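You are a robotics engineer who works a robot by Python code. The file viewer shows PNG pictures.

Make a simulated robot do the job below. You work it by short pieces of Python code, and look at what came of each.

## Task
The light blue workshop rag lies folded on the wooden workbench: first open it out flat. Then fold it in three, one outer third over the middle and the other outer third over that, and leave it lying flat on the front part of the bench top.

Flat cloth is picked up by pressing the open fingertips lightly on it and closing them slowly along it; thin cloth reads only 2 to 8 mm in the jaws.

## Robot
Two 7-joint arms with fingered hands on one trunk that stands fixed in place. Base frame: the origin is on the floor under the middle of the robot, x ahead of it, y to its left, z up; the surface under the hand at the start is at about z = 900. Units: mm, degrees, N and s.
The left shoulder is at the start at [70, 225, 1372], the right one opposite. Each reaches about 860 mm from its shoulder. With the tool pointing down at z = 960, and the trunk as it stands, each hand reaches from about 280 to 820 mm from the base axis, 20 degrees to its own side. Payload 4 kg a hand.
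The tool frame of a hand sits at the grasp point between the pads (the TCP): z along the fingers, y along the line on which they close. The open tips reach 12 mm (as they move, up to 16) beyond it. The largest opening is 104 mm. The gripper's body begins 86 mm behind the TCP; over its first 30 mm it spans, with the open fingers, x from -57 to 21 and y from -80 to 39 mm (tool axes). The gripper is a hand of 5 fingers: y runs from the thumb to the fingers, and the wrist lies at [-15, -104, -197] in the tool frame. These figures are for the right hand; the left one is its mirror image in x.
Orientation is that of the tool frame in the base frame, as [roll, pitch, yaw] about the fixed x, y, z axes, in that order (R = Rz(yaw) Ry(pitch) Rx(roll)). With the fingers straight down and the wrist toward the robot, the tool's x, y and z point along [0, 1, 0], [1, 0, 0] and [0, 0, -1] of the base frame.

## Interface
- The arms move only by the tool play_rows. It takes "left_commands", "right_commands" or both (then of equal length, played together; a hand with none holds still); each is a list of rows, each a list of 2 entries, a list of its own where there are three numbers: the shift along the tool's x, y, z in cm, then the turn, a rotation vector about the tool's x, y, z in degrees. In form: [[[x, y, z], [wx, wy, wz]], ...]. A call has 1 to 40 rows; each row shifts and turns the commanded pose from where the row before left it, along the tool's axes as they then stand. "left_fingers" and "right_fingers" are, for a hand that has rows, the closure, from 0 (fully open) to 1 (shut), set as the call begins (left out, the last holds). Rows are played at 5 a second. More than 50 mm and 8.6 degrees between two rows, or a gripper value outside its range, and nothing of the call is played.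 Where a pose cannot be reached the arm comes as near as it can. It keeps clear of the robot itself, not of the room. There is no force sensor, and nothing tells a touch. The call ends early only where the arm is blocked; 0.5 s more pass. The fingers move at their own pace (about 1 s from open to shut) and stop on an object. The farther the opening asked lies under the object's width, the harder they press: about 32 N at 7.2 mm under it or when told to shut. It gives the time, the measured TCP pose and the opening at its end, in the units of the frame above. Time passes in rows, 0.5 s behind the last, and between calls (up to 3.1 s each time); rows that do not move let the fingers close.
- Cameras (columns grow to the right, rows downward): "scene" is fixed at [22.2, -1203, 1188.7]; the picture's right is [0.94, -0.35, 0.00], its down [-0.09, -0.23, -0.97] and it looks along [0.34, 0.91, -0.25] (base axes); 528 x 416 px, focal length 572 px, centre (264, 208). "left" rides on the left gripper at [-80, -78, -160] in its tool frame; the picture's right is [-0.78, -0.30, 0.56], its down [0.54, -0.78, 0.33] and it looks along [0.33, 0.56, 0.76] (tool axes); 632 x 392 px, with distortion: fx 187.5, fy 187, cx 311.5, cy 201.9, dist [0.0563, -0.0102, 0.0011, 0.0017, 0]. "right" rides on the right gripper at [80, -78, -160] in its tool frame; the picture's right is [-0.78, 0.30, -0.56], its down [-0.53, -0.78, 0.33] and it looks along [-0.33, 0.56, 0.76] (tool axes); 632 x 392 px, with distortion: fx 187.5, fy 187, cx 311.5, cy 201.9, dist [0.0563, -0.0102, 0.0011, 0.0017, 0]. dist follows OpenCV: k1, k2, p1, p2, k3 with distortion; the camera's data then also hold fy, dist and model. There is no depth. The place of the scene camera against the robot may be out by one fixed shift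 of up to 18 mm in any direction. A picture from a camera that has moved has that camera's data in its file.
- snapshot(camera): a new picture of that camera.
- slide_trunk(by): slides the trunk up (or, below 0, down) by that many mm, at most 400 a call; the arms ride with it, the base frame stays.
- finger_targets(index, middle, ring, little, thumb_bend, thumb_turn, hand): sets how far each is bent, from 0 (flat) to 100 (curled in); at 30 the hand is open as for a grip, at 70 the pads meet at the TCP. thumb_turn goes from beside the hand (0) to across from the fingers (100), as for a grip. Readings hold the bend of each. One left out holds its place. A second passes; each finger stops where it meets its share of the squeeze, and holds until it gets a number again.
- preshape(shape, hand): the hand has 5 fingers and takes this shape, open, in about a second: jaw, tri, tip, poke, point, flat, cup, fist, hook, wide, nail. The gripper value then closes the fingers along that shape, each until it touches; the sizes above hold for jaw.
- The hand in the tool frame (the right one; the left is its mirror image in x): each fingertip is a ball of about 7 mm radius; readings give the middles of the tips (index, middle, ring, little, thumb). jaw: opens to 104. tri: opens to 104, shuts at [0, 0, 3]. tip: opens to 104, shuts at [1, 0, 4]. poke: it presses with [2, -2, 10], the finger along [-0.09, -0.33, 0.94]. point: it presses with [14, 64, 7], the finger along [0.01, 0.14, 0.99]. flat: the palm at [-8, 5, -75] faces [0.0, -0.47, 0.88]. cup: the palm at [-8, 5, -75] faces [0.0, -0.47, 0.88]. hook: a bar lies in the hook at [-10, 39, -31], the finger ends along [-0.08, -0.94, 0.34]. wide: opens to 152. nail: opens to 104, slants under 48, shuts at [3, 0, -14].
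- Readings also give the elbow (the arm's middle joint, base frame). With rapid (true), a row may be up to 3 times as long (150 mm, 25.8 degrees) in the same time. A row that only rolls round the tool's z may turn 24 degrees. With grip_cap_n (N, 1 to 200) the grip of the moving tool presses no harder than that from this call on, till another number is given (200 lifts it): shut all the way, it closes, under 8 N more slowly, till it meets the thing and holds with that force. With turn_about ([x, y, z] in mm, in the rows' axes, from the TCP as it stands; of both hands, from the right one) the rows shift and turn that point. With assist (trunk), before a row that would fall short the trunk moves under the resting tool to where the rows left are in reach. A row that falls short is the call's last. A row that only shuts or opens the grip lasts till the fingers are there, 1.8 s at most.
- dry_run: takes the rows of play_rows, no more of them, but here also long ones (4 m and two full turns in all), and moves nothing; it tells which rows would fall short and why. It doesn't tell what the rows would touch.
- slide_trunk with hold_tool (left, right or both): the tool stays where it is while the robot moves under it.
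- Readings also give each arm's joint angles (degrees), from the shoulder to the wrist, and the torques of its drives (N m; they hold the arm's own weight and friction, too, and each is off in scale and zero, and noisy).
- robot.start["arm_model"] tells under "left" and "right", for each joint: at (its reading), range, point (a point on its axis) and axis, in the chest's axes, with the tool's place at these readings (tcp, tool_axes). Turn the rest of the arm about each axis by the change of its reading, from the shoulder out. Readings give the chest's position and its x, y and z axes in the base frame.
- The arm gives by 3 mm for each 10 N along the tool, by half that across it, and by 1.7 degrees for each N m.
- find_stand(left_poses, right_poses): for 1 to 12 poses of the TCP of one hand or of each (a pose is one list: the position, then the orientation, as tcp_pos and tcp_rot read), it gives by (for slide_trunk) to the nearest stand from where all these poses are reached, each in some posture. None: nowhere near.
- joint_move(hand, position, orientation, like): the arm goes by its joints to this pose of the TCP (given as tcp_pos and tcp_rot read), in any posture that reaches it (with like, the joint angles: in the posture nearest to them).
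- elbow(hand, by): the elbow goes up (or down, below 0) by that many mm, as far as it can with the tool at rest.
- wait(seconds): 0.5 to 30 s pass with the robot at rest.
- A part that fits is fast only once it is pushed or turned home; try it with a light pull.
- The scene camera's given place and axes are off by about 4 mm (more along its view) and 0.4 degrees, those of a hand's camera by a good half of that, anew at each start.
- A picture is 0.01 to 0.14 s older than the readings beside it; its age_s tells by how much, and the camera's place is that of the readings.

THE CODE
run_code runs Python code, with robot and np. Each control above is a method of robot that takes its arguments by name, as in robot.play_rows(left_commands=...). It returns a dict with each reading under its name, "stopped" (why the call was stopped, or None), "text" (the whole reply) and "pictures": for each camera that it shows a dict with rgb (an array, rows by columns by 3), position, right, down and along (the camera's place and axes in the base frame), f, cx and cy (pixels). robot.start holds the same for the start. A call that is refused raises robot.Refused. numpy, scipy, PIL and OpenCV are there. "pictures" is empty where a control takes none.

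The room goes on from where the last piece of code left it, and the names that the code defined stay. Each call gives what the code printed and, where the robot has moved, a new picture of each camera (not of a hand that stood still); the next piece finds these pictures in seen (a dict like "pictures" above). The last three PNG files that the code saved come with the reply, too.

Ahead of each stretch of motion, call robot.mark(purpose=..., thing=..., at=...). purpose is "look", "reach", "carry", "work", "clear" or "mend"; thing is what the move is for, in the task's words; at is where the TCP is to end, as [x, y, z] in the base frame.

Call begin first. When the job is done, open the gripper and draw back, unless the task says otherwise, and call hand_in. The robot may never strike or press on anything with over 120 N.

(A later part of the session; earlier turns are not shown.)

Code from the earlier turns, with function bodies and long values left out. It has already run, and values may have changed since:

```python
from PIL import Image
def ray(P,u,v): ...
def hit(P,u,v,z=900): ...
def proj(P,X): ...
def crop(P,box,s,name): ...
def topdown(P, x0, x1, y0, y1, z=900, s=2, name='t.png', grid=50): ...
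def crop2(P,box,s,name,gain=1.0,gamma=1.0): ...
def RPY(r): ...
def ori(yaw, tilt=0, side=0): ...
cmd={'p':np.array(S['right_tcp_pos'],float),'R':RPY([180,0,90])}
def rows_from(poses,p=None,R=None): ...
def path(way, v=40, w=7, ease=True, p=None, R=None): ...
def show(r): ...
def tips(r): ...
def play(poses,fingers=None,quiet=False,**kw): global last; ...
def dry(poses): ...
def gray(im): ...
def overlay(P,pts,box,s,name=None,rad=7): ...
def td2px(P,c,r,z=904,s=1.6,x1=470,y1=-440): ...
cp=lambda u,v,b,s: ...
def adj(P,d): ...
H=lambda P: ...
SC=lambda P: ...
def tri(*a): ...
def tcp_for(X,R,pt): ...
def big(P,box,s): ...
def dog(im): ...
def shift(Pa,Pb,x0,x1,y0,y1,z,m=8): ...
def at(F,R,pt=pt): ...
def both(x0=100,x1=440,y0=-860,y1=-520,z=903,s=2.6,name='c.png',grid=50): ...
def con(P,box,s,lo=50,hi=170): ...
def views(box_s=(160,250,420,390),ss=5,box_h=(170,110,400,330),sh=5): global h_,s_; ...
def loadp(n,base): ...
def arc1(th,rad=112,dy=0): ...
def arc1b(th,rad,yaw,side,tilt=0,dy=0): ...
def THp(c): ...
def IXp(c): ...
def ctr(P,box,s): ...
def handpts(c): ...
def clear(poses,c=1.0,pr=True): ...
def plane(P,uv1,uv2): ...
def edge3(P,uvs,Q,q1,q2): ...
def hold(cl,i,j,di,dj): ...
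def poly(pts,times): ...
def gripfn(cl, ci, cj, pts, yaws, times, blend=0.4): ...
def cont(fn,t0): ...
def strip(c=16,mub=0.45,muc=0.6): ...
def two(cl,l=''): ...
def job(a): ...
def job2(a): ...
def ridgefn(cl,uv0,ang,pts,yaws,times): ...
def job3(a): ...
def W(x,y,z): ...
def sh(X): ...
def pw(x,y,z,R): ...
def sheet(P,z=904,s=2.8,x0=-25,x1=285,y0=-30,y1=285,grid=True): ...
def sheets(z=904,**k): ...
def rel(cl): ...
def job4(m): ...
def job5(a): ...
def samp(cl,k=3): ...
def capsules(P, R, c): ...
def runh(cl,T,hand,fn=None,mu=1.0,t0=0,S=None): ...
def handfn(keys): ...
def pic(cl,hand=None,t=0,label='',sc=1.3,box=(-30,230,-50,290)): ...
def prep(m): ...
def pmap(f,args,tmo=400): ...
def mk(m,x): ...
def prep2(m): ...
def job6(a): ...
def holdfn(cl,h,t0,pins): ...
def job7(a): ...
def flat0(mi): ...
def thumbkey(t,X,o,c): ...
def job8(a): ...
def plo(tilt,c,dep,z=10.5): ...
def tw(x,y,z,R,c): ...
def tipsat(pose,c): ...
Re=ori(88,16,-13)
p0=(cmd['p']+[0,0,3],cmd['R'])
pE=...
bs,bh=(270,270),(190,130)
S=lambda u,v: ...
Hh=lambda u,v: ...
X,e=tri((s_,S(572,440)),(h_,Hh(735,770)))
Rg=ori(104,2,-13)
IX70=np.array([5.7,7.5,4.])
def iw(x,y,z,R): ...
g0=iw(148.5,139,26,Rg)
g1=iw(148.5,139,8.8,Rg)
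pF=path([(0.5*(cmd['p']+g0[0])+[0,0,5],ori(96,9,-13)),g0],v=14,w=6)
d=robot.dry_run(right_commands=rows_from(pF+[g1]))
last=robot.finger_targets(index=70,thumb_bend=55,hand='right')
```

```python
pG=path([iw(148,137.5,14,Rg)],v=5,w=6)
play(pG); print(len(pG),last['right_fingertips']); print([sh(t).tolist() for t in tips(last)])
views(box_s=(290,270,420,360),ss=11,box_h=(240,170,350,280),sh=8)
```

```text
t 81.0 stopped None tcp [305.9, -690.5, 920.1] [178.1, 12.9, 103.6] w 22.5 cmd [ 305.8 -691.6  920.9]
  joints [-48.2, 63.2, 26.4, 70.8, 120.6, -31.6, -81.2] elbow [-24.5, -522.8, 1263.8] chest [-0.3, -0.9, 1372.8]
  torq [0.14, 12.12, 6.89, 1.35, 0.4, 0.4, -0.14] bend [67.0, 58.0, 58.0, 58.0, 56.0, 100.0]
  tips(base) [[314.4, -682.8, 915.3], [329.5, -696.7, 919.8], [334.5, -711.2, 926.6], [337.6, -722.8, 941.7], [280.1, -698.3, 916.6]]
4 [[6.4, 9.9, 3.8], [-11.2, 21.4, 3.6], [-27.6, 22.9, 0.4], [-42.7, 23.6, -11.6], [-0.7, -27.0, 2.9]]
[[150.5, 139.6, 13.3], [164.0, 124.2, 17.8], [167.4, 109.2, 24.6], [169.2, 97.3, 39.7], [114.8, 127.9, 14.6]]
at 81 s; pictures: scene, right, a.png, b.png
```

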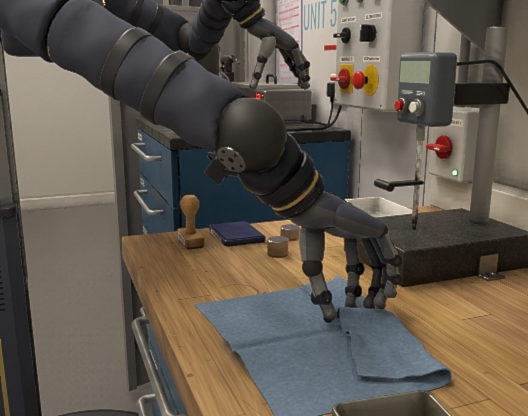

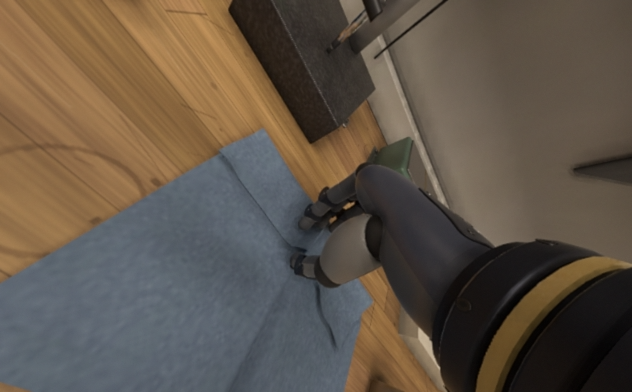

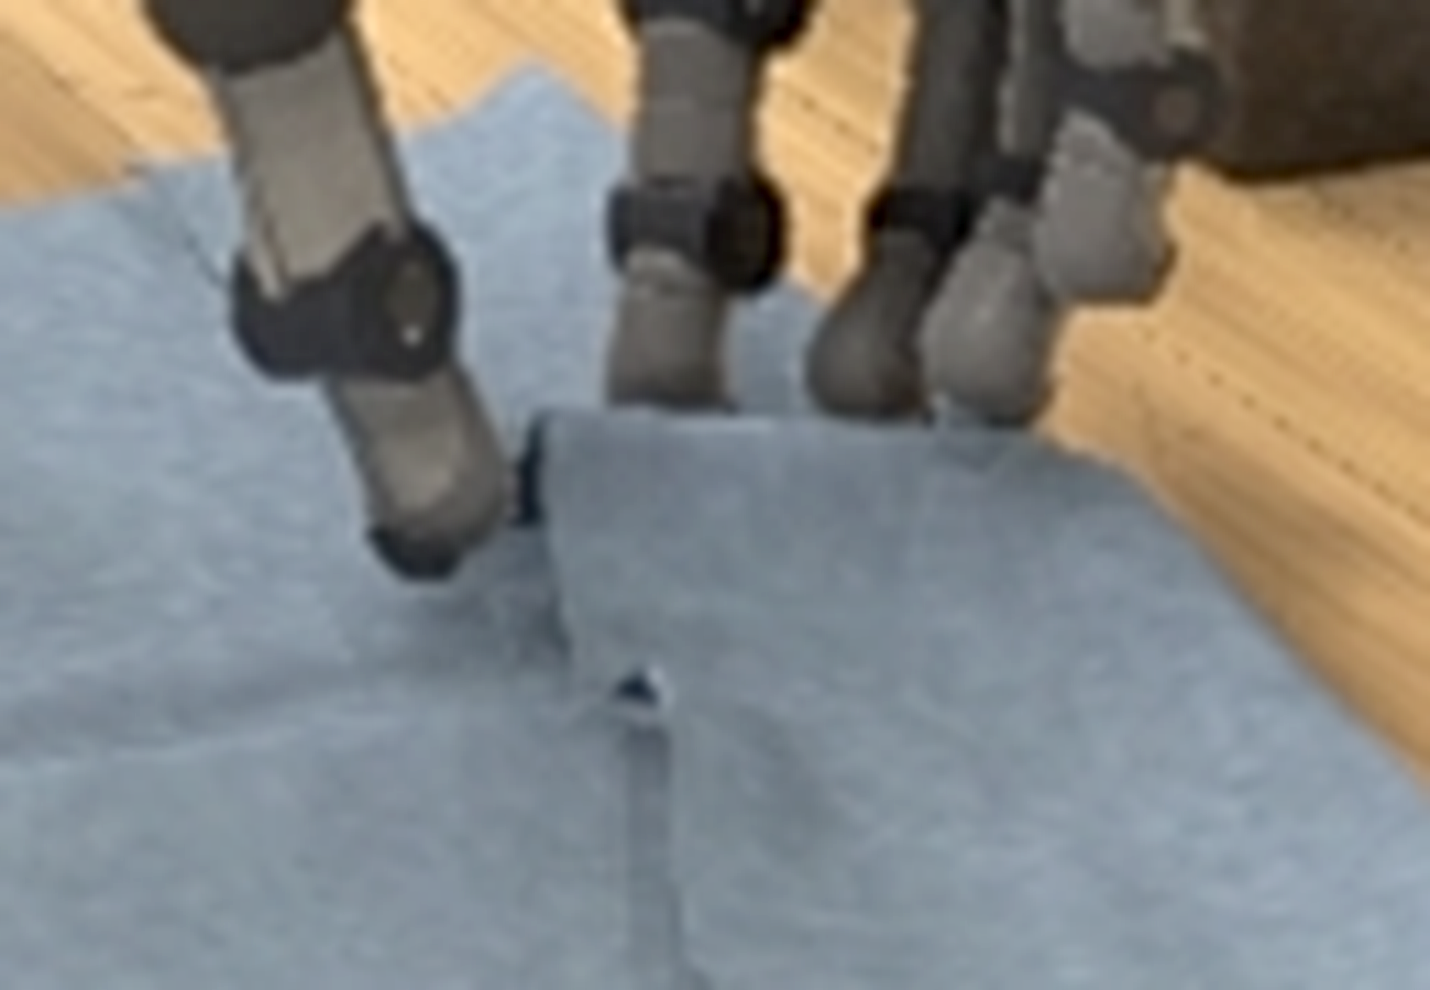

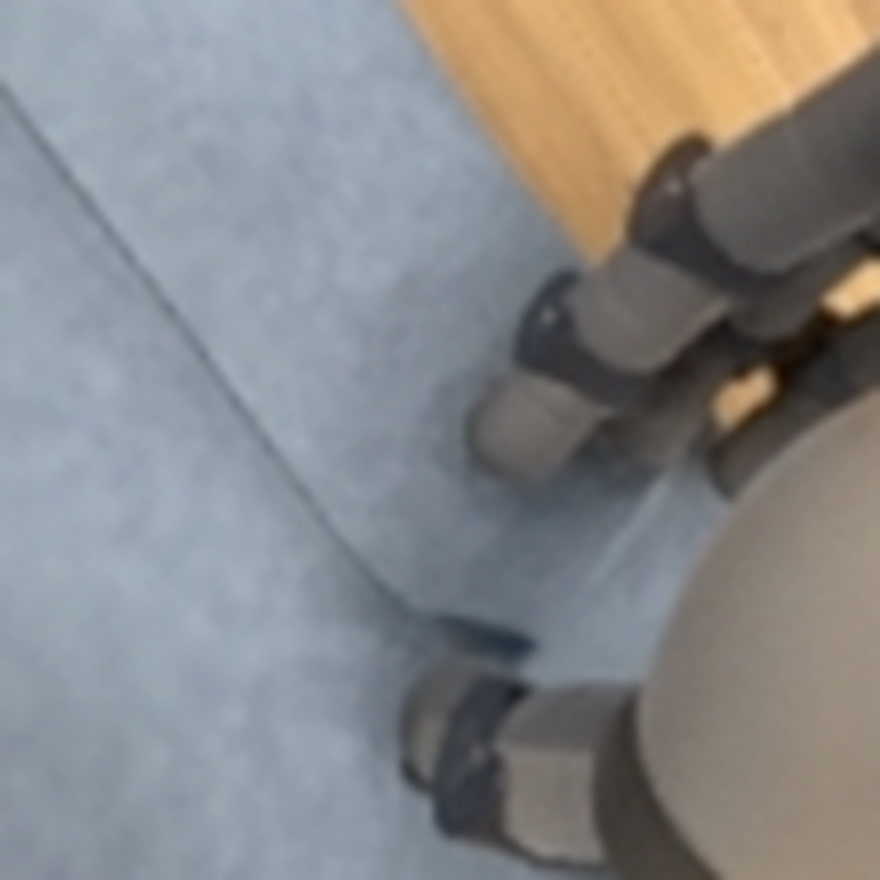

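```python
pH=path([iw(148,137.5,9.2,Rg)],v=4,w=6)
play(pH,grip_cap_n=8,quiet=True); print(len(pH),last['right_fingertips']); print([sh(t).tolist() for t in tips(last)])
last=robot.finger_targets(thumb_bend=73,hand='right'); show(last); print(last['right_fingertips']); print([sh(t).tolist() for t in tips(last)])
views(box_s=(290,270,420,360),ss=11,box_h=(240,170,350,280),sh=8)
```

```text
3 [[5.4, 7.6, 5.0], [-11.2, 21.4, 3.6], [-27.6, 22.9, 0.4], [-42.7, 23.6, -11.6], [-0.7, -27.0, 2.9]]
[[151.1, 139.0, 7.8], [166.7, 125.1, 13.3], [170.1, 110.1, 20.2], [171.9, 98.2, 35.2], [117.5, 128.8, 10.0]]
t 83.0 stopped None tcp [308.2, -689.1, 915.4] [178.1, 12.9, 103.6] w 0.2 cmd [ 305.8 -691.6  916.1]
  joints [-46.7, 62.8, 25.1, 70.1, 120.5, -31.7, -81.7] elbow [-19.2, -522.3, 1259.5] chest [-0.4, -0.8, 1372.8]
  torq [0.59, 13.01, 6.68, 1.13, 0.48, 0.31, -0.18] bend [68.0, 58.0, 58.0, 58.0, 71.0, 100.0]
  tips(base) [[315.1, -682.8, 910.3], [331.8, -695.3, 915.1], [336.8, -709.8, 921.9], [339.9, -721.4, 937.0], [303.1, -688.6, 912.3]]
[[5.5, 8.1, 4.2], [-11.2, 21.4, 3.6], [-27.6, 22.9, 0.4], [-42.7, 23.6, -11.6], [2.3, -4.9, 2.5]]
[[151.3, 139.5, 8.3], [166.5, 125.3, 13.1], [169.8, 110.4, 19.9], [171.6, 98.5, 35.0], [138.7, 135.1, 10.3]]
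at 83 s; pictures: scene, right, a.png, b.png
```

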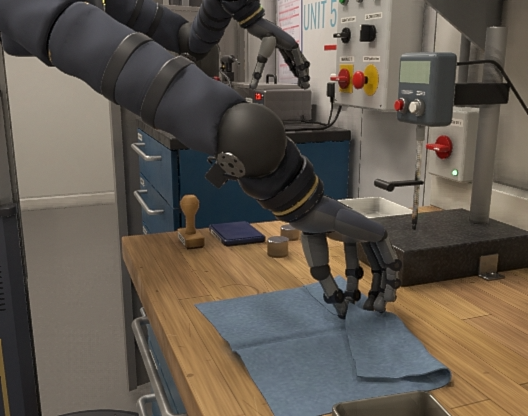

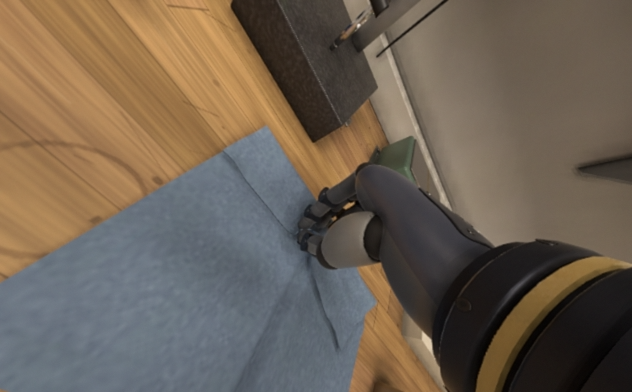

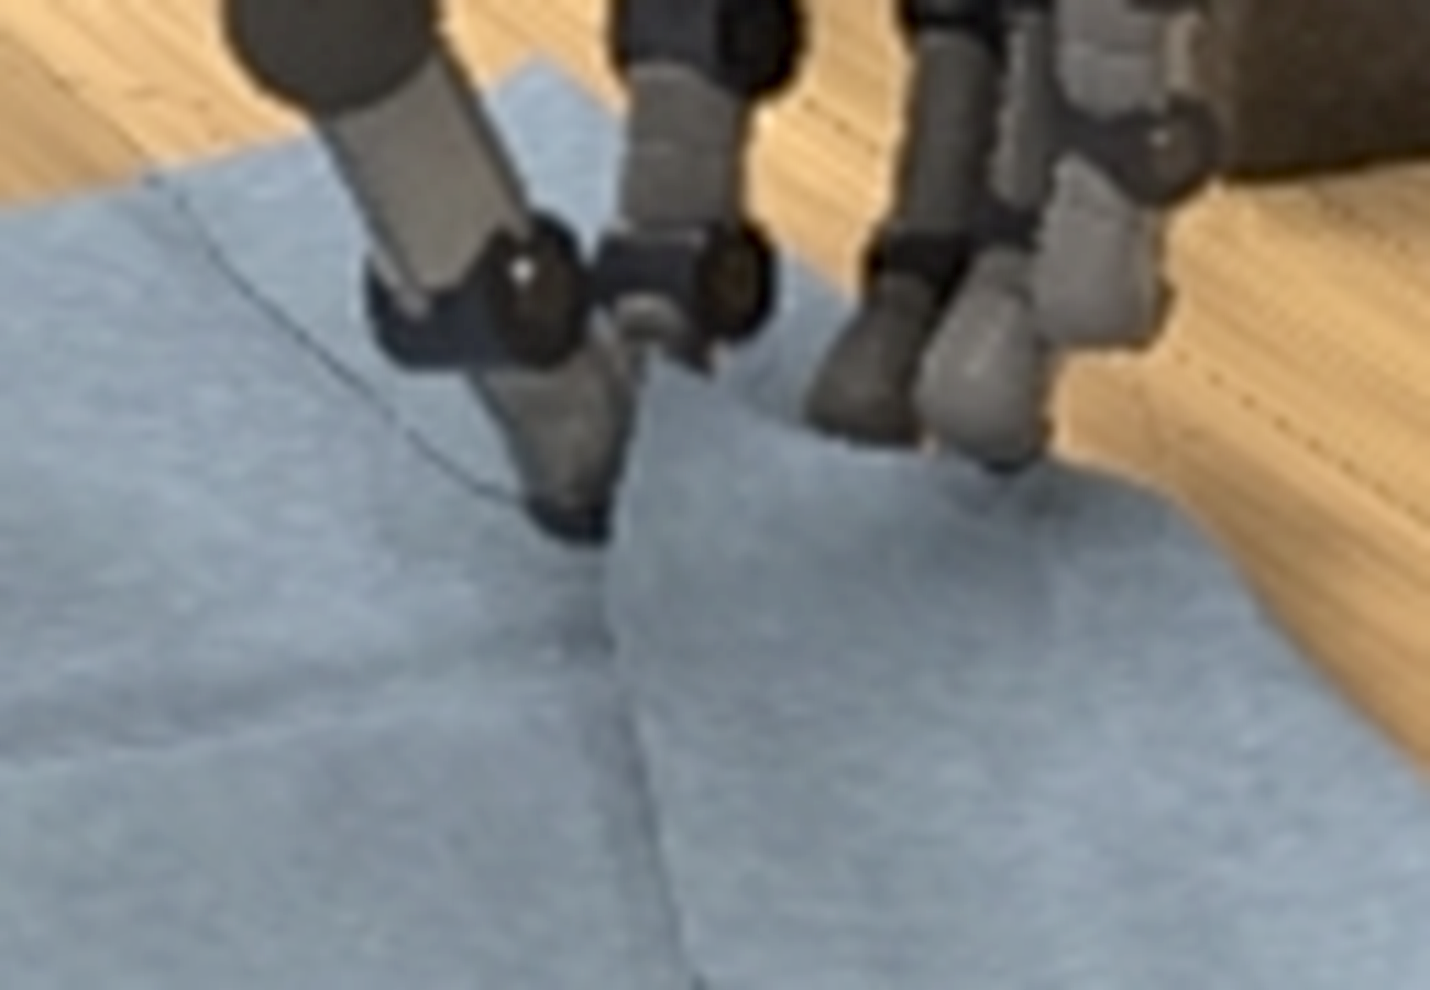

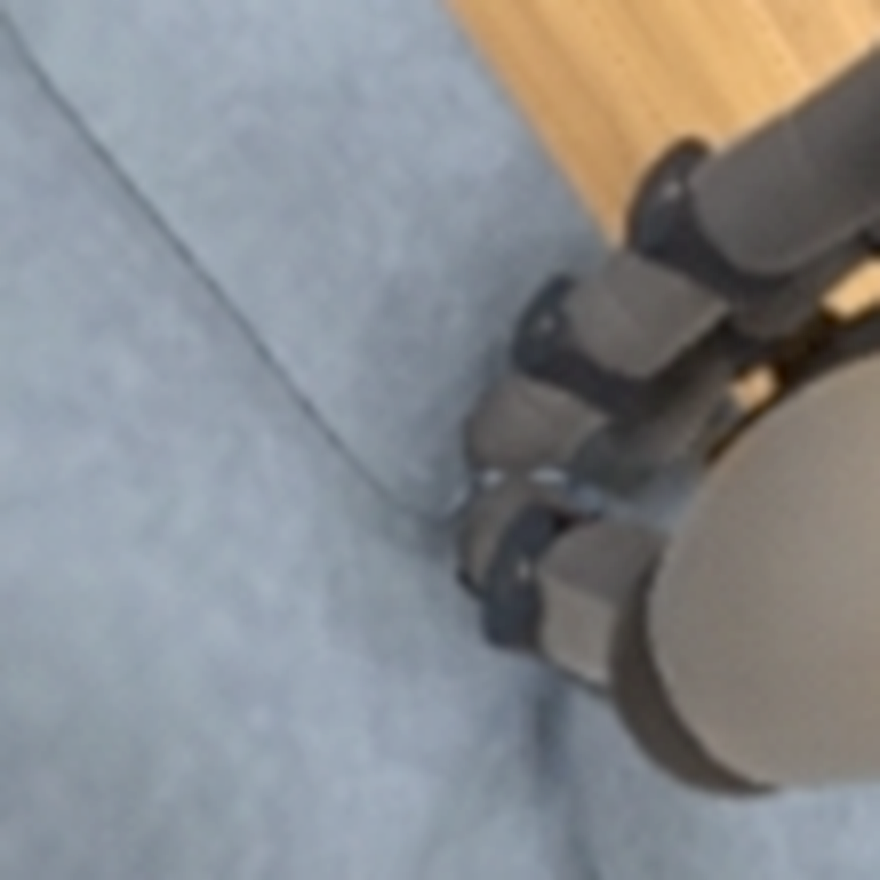

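```python
Rh=ori(105,12,-13)
pI=path([iw(146,137.8,19,ori(104,5,-13)),iw(134,137.5,26,ori(104.5,9,-13)),iw(121,137,26,Rh)],v=8,w=3)
d=robot.dry_run(right_commands=rows_from(pI)); print(len(pI),d['text'][:30]); assert 'every row is in reach' in d['text']; assert clear(pI,0.7)>15
robot.mark(purpose='work',thing='first outer third of the rag',at=[float(v) for v in pI[-1][0]])
play(pI); print([sh(t).tolist() for t in tips(last)])
views(box_s=(180,260,470,416),ss=6,box_h=(170,110,400,350),sh=4); sheets()
```

```text
7 every row is in reach
right fi
{}
t 85.2 stopped None tcp [278.4, -694.2, 931.4] [168.0, 12.6, 102.2] w 0.2 cmd [ 278.4 -695.3  931.5]
  joints [-46.8, 52.5, 36.8, 68.4, 127.0, -41.1, -96.6] elbow [-61.7, -494.1, 1230.8] chest [-0.5, -0.8, 1372.4]
  torq [-1.67, 12.3, 6.67, 2.29, 0.68, 0.06, -0.17] bend [68.0, 58.0, 58.0, 58.0, 72.0, 100.0]
  tips(base) [[286.5, -685.4, 928.5], [301.9, -700.1, 934.7], [305.9, -714.8, 941.7], [306.7, -727.1, 956.6], [273.9, -693.6, 928.9]]
[[122.5, 140.0, 26.5], [136.2, 123.8, 32.7], [138.5, 108.7, 39.7], [138.0, 96.4, 54.6], [109.1, 133.3, 26.9]]
at 85 s; pictures: scene, right, a.png, b.png, c.png
```

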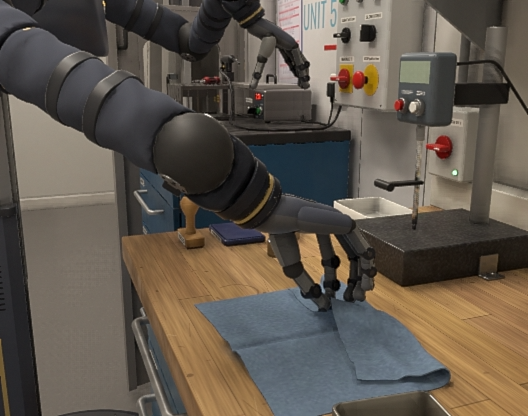

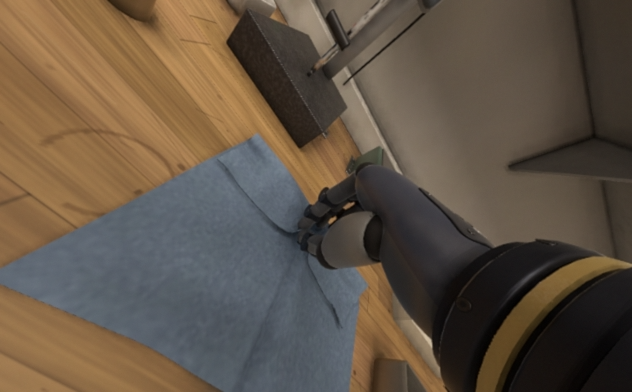

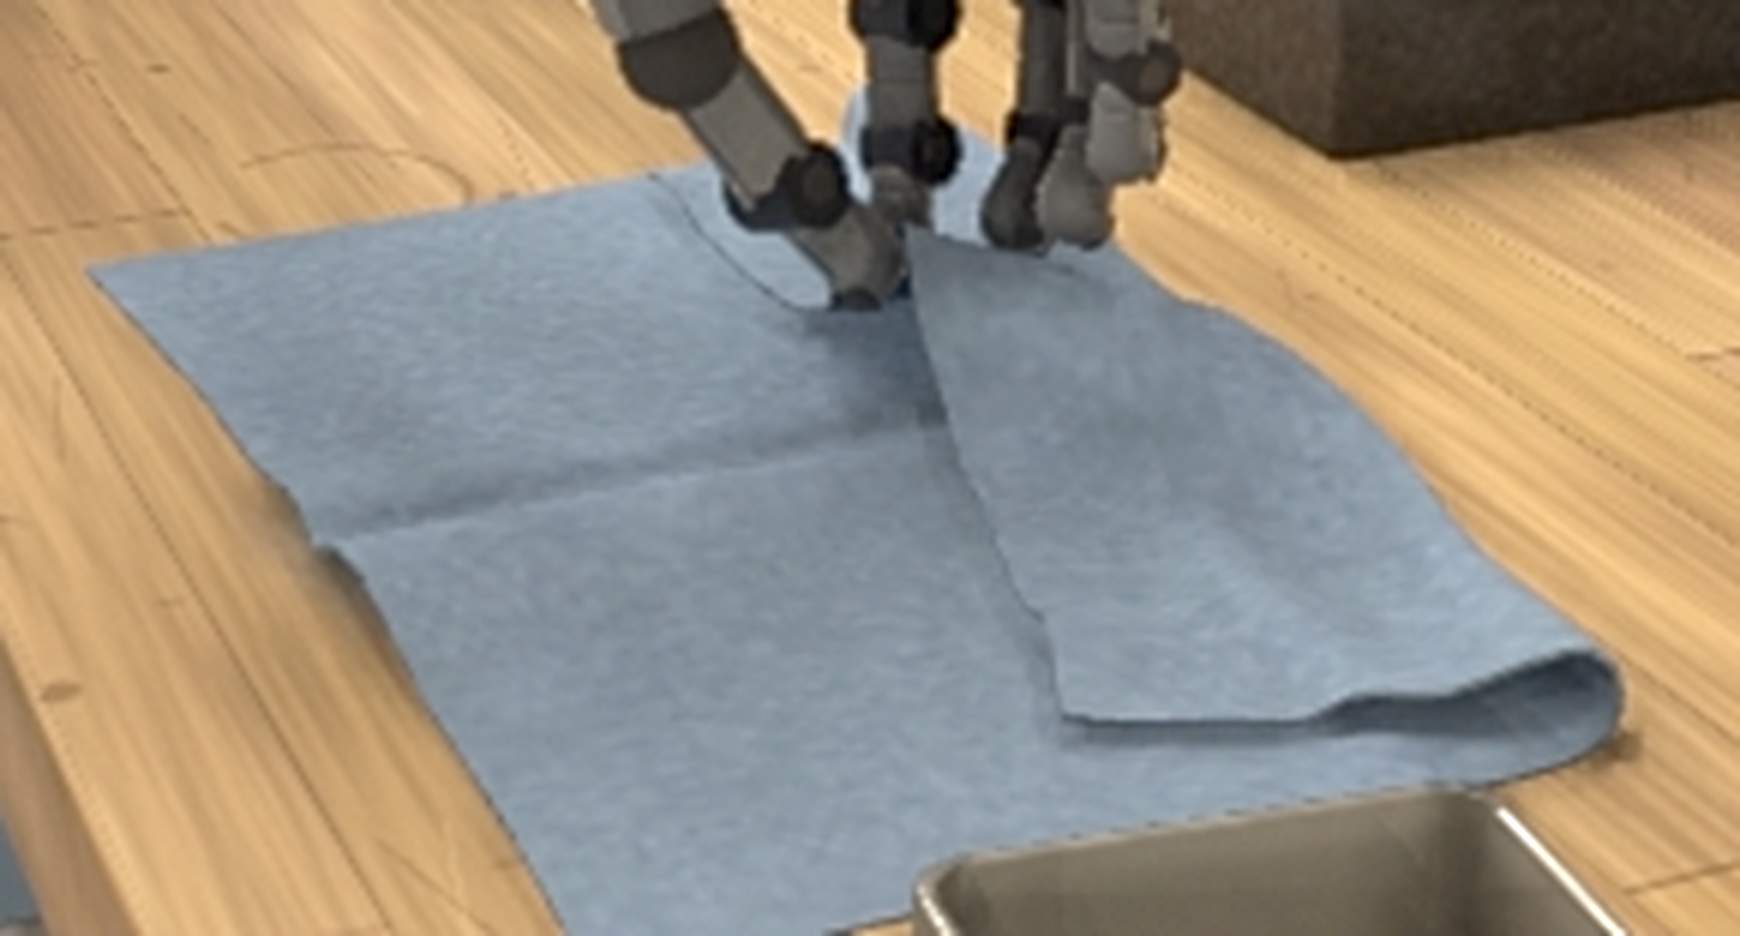

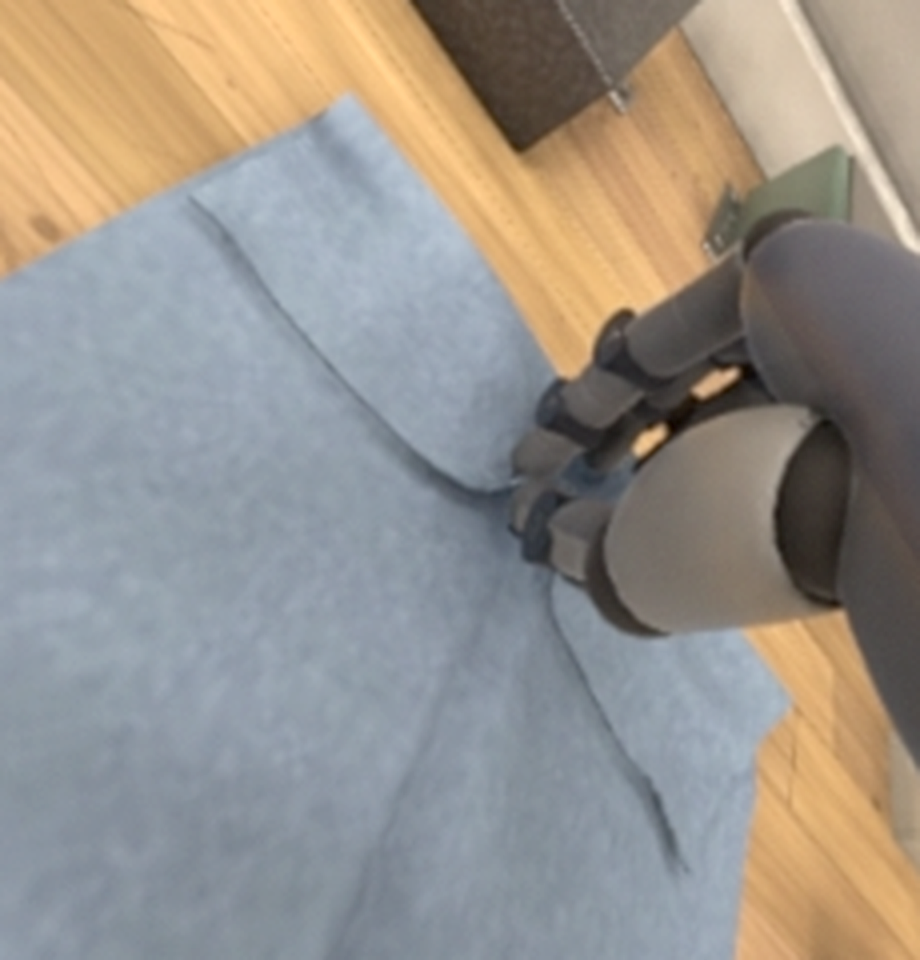

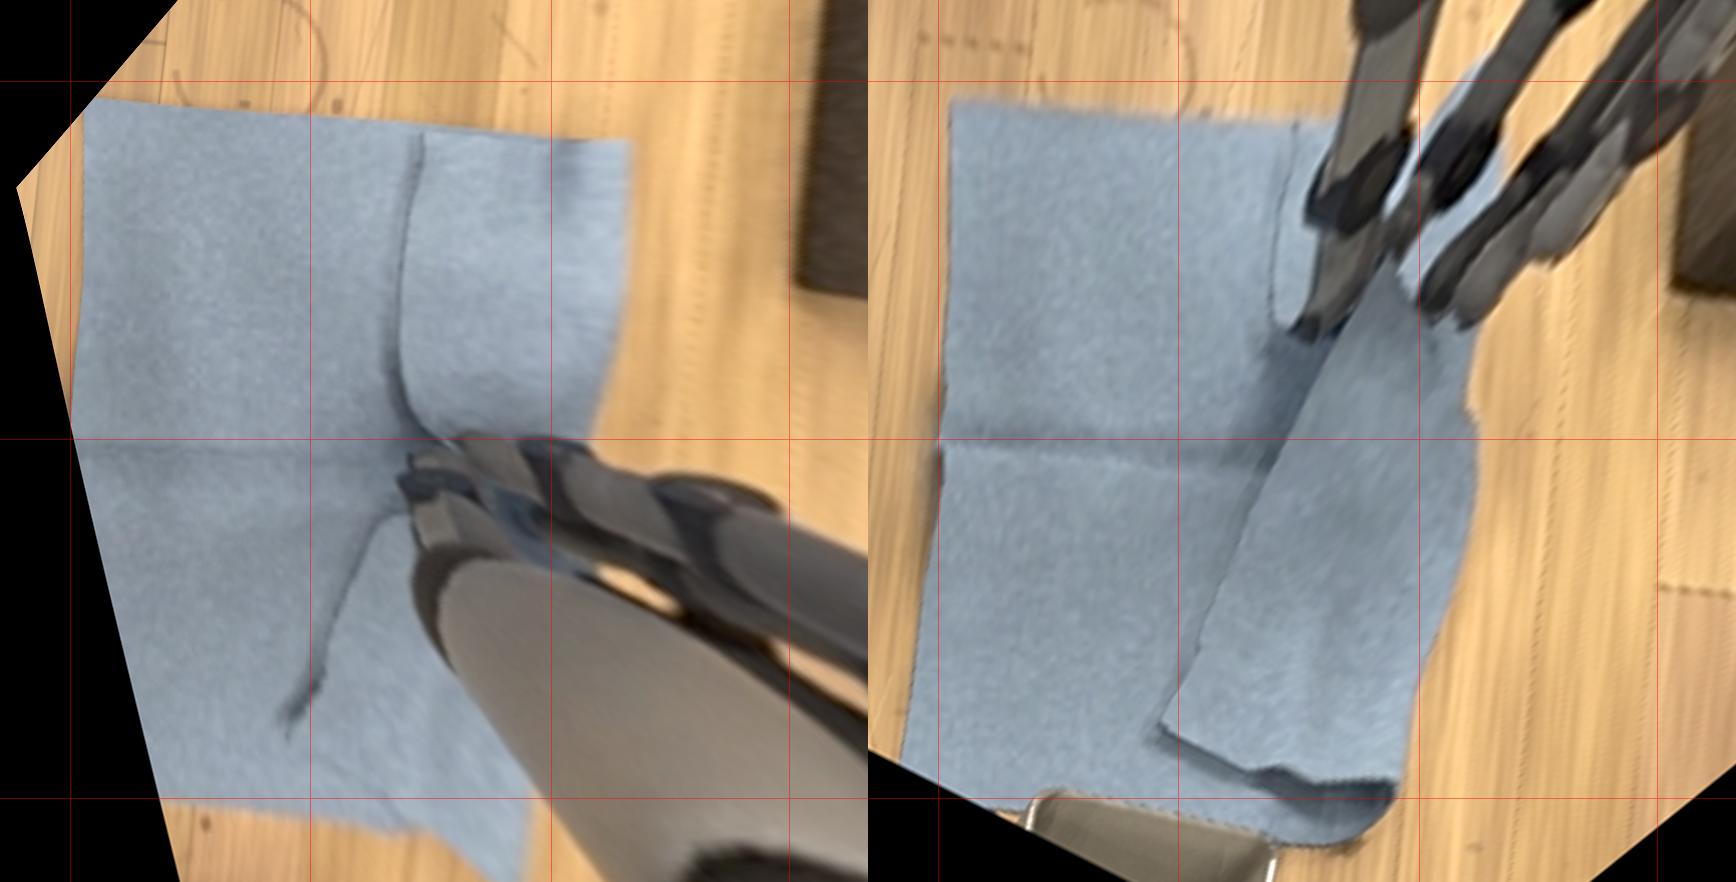

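```python
Ri=ori(107,16,-13)
pJ=path([iw(103,128,24,Ri)],v=7,w=3)
d=robot.dry_run(right_commands=rows_from(pJ)); print(len(pJ),d['text'][:30]); assert 'every row is in reach' in d['text']; assert clear(pJ,0.7)>15
robot.mark(purpose='work',thing='first outer third of the rag',at=[float(v) for v in pJ[-1][0]])
play(pJ); print([sh(t).tolist() for t in tips(last)])
views(box_s=(180,260,470,416),ss=6,box_h=(170,110,400,350),sh=4); sheets()
```

```text
5 every row is in reach
right fi
{}
t 86.7 stopped None tcp [262.5, -704.5, 928.4] [163.5, 12.4, 103.4] w 0.2 cmd [ 261.5 -706.5  928.9]
  joints [-41.7, 49.9, 39.2, 60.1, 129.8, -50.8, -105.9] elbow [-52.6, -486.4, 1210.5] chest [-0.3, -1.0, 1372.3]
  torq [-2.01, 14.05, 5.91, 2.61, 0.81, -0.04, -0.15] bend [68.0, 58.0, 58.0, 58.0, 72.0, 100.0]
  tips(base) [[270.5, -695.4, 926.3], [285.9, -709.6, 933.4], [289.9, -724.3, 940.3], [290.1, -736.9, 955.0], [258.2, -704.1, 925.6]]
[[105.5, 131.9, 24.3], [119.2, 116.1, 31.4], [121.6, 101.0, 38.3], [120.4, 88.5, 53.0], [92.3, 124.6, 23.6]]
at 87 s; pictures: scene, right, a.png, b.png, c.png
```

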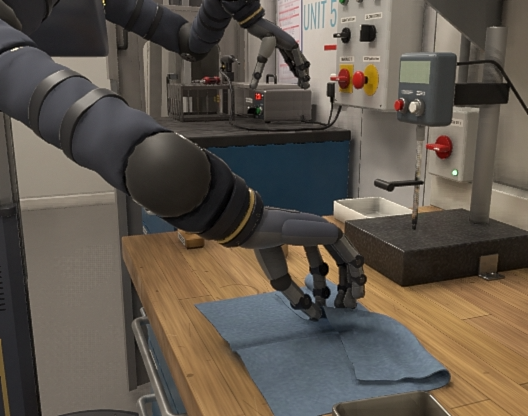

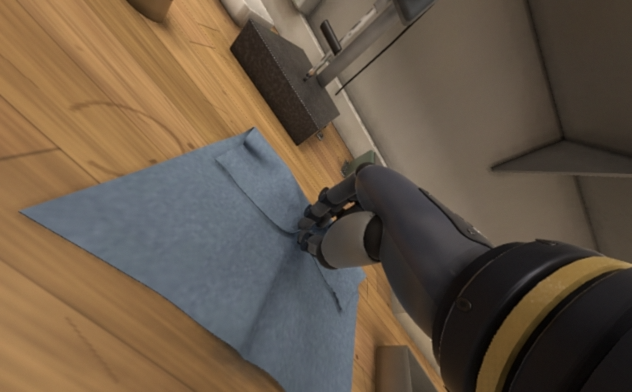

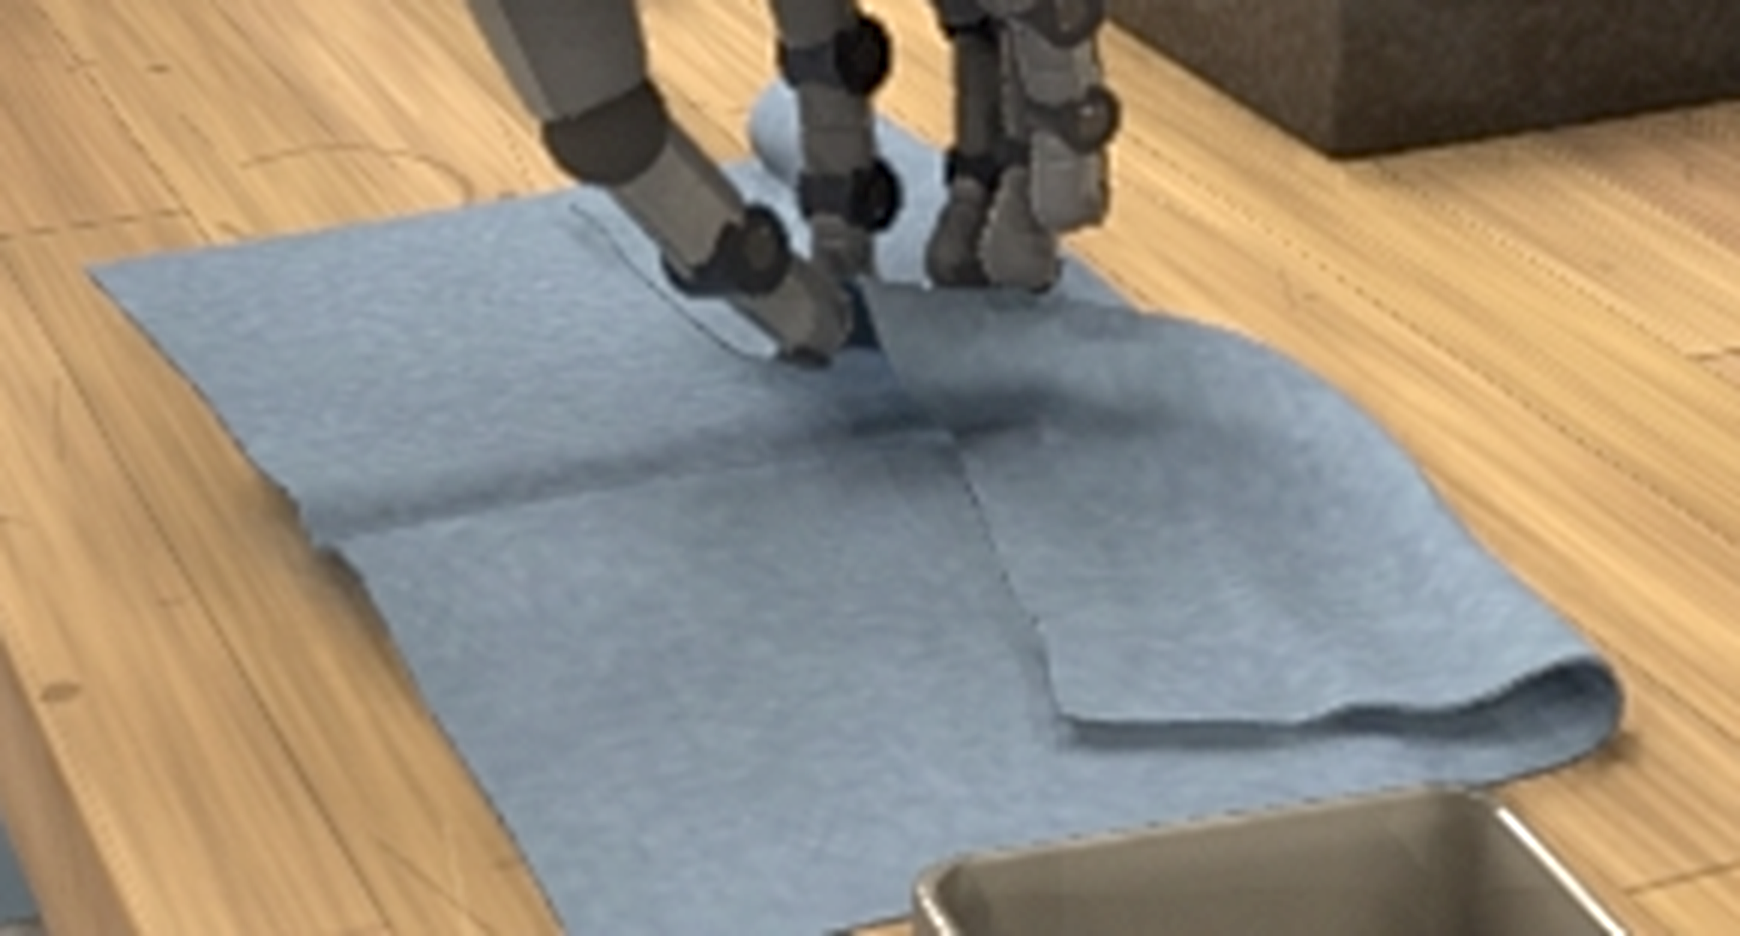

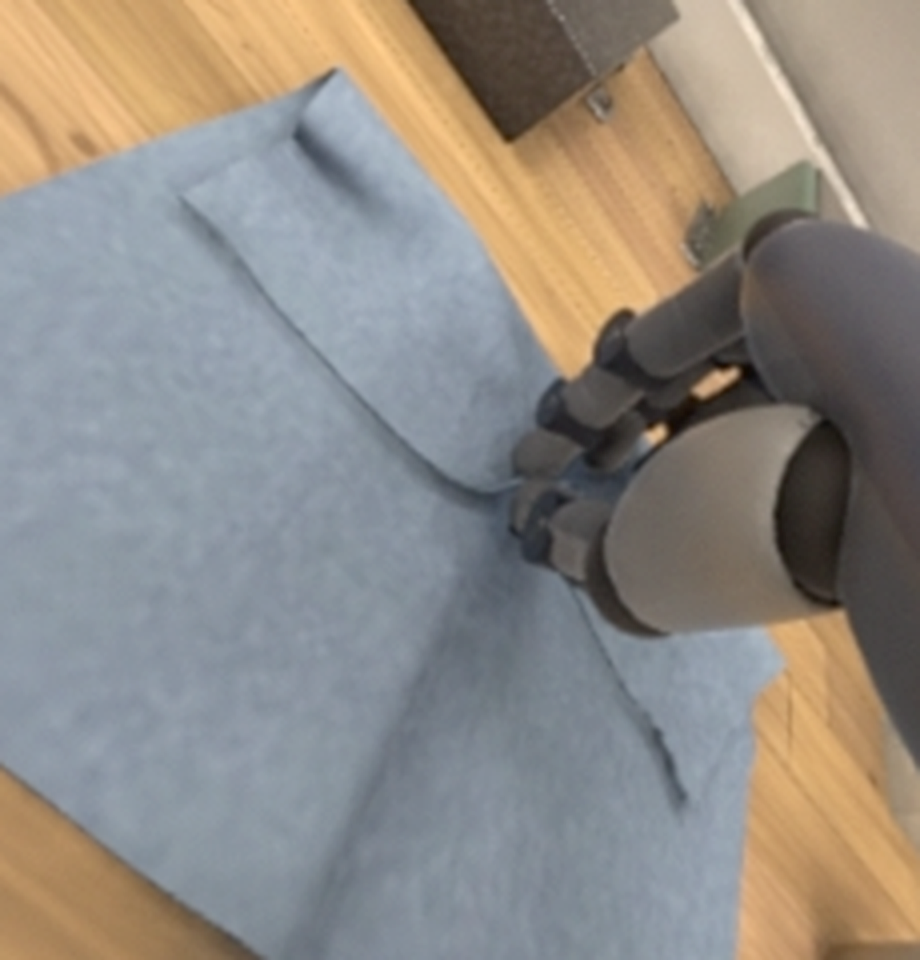

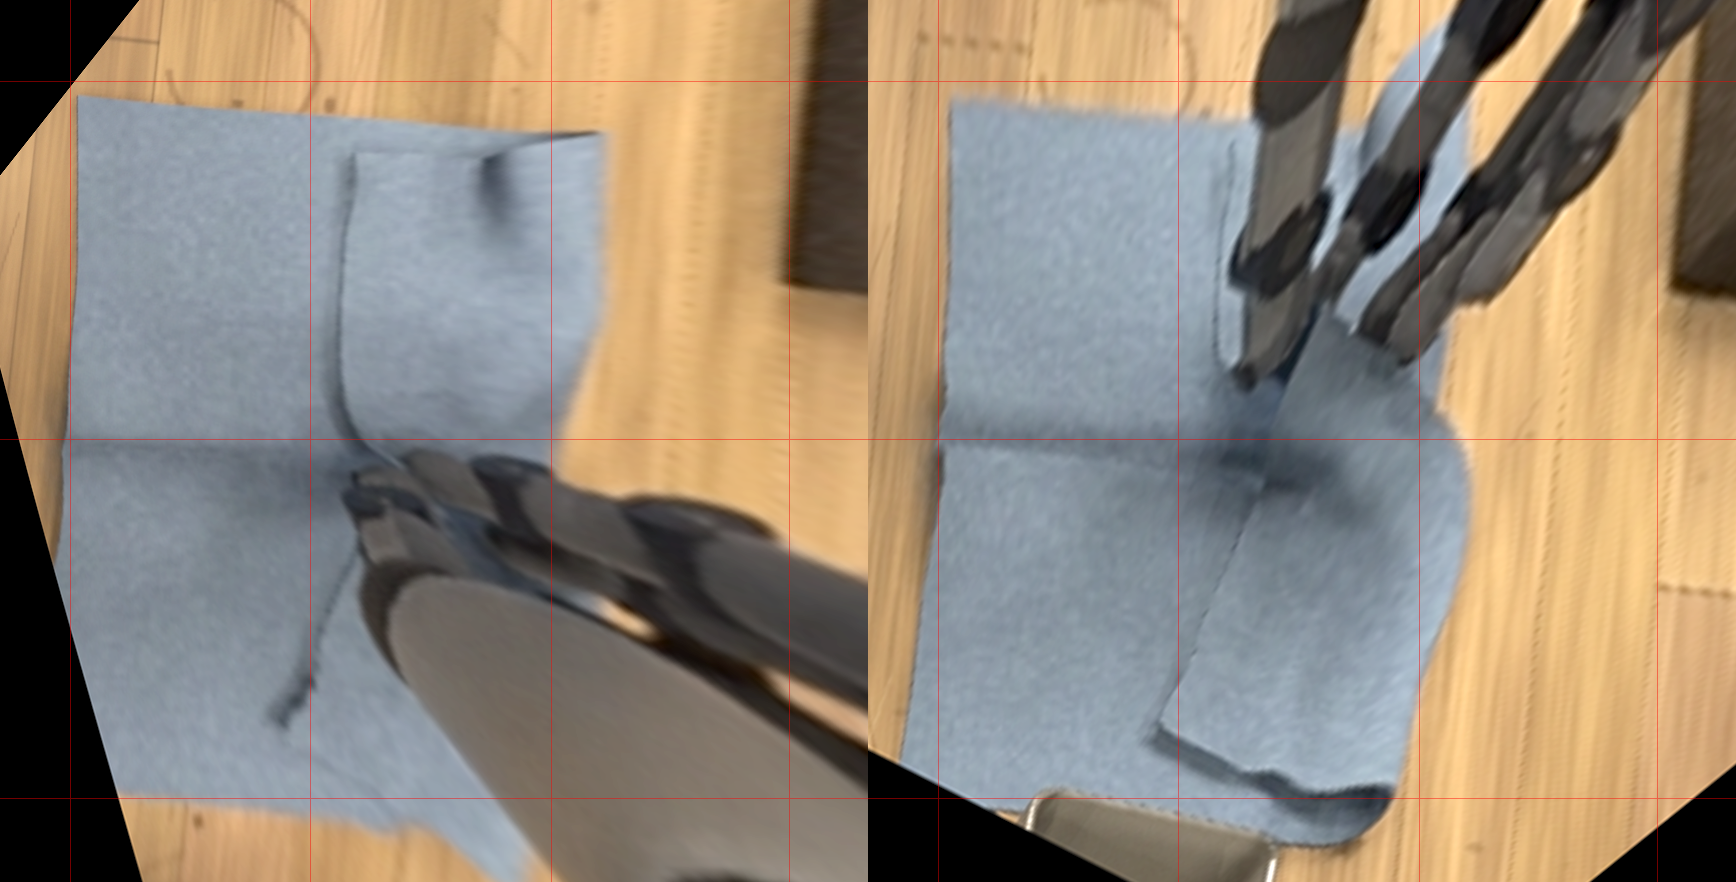

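```python
Rj=ori(104,16,-13)
pK=path([iw(103,131,15,ori(106,16,-13)),iw(104,139,12,Rj)],v=5,w=3)
d=robot.dry_run(right_commands=rows_from(pK)); print(len(pK),d['text'][:30]); assert 'every row is in reach' in d['text']; assert clear(pK,0.7)>15
robot.mark(purpose='work',thing='first outer third of the rag',at=[float(v) for v in pK[-1][0]])
play(pK); print([sh(t).tolist() for t in tips(last)])
views(box_s=(180,260,470,416),ss=6,box_h=(170,110,400,350),sh=4); sheets()
```

```text
6 every row is in reach
right fi
{}
t 88.4 stopped None tcp [260.8, -693.1, 917.6] [163.7, 12.3, 100.4] w 0.2 cmd [ 261.  -695.1  916.9]
  joints [-43.0, 47.1, 38.8, 64.7, 128.3, -45.5, -103.2] elbow [-65.2, -474.7, 1199.7] chest [-0.4, -0.8, 1372.3]
  torq [-1.53, 12.76, 6.03, 2.48, 0.84, -0.12, -0.21] bend [68.0, 58.0, 58.0, 58.0, 72.0, 100.0]
  tips(base) [[269.2, -684.4, 915.5], [283.9, -699.4, 922.5], [287.2, -714.4, 929.4], [286.7, -726.9, 944.0], [256.5, -692.4, 914.8]]
[[105.4, 142.9, 13.5], [118.4, 126.4, 20.5], [120.0, 111.2, 27.4], [118.2, 98.8, 42.0], [91.9, 136.4, 12.8]]
at 88 s; pictures: scene, right, a.png, b.png, c.png
```

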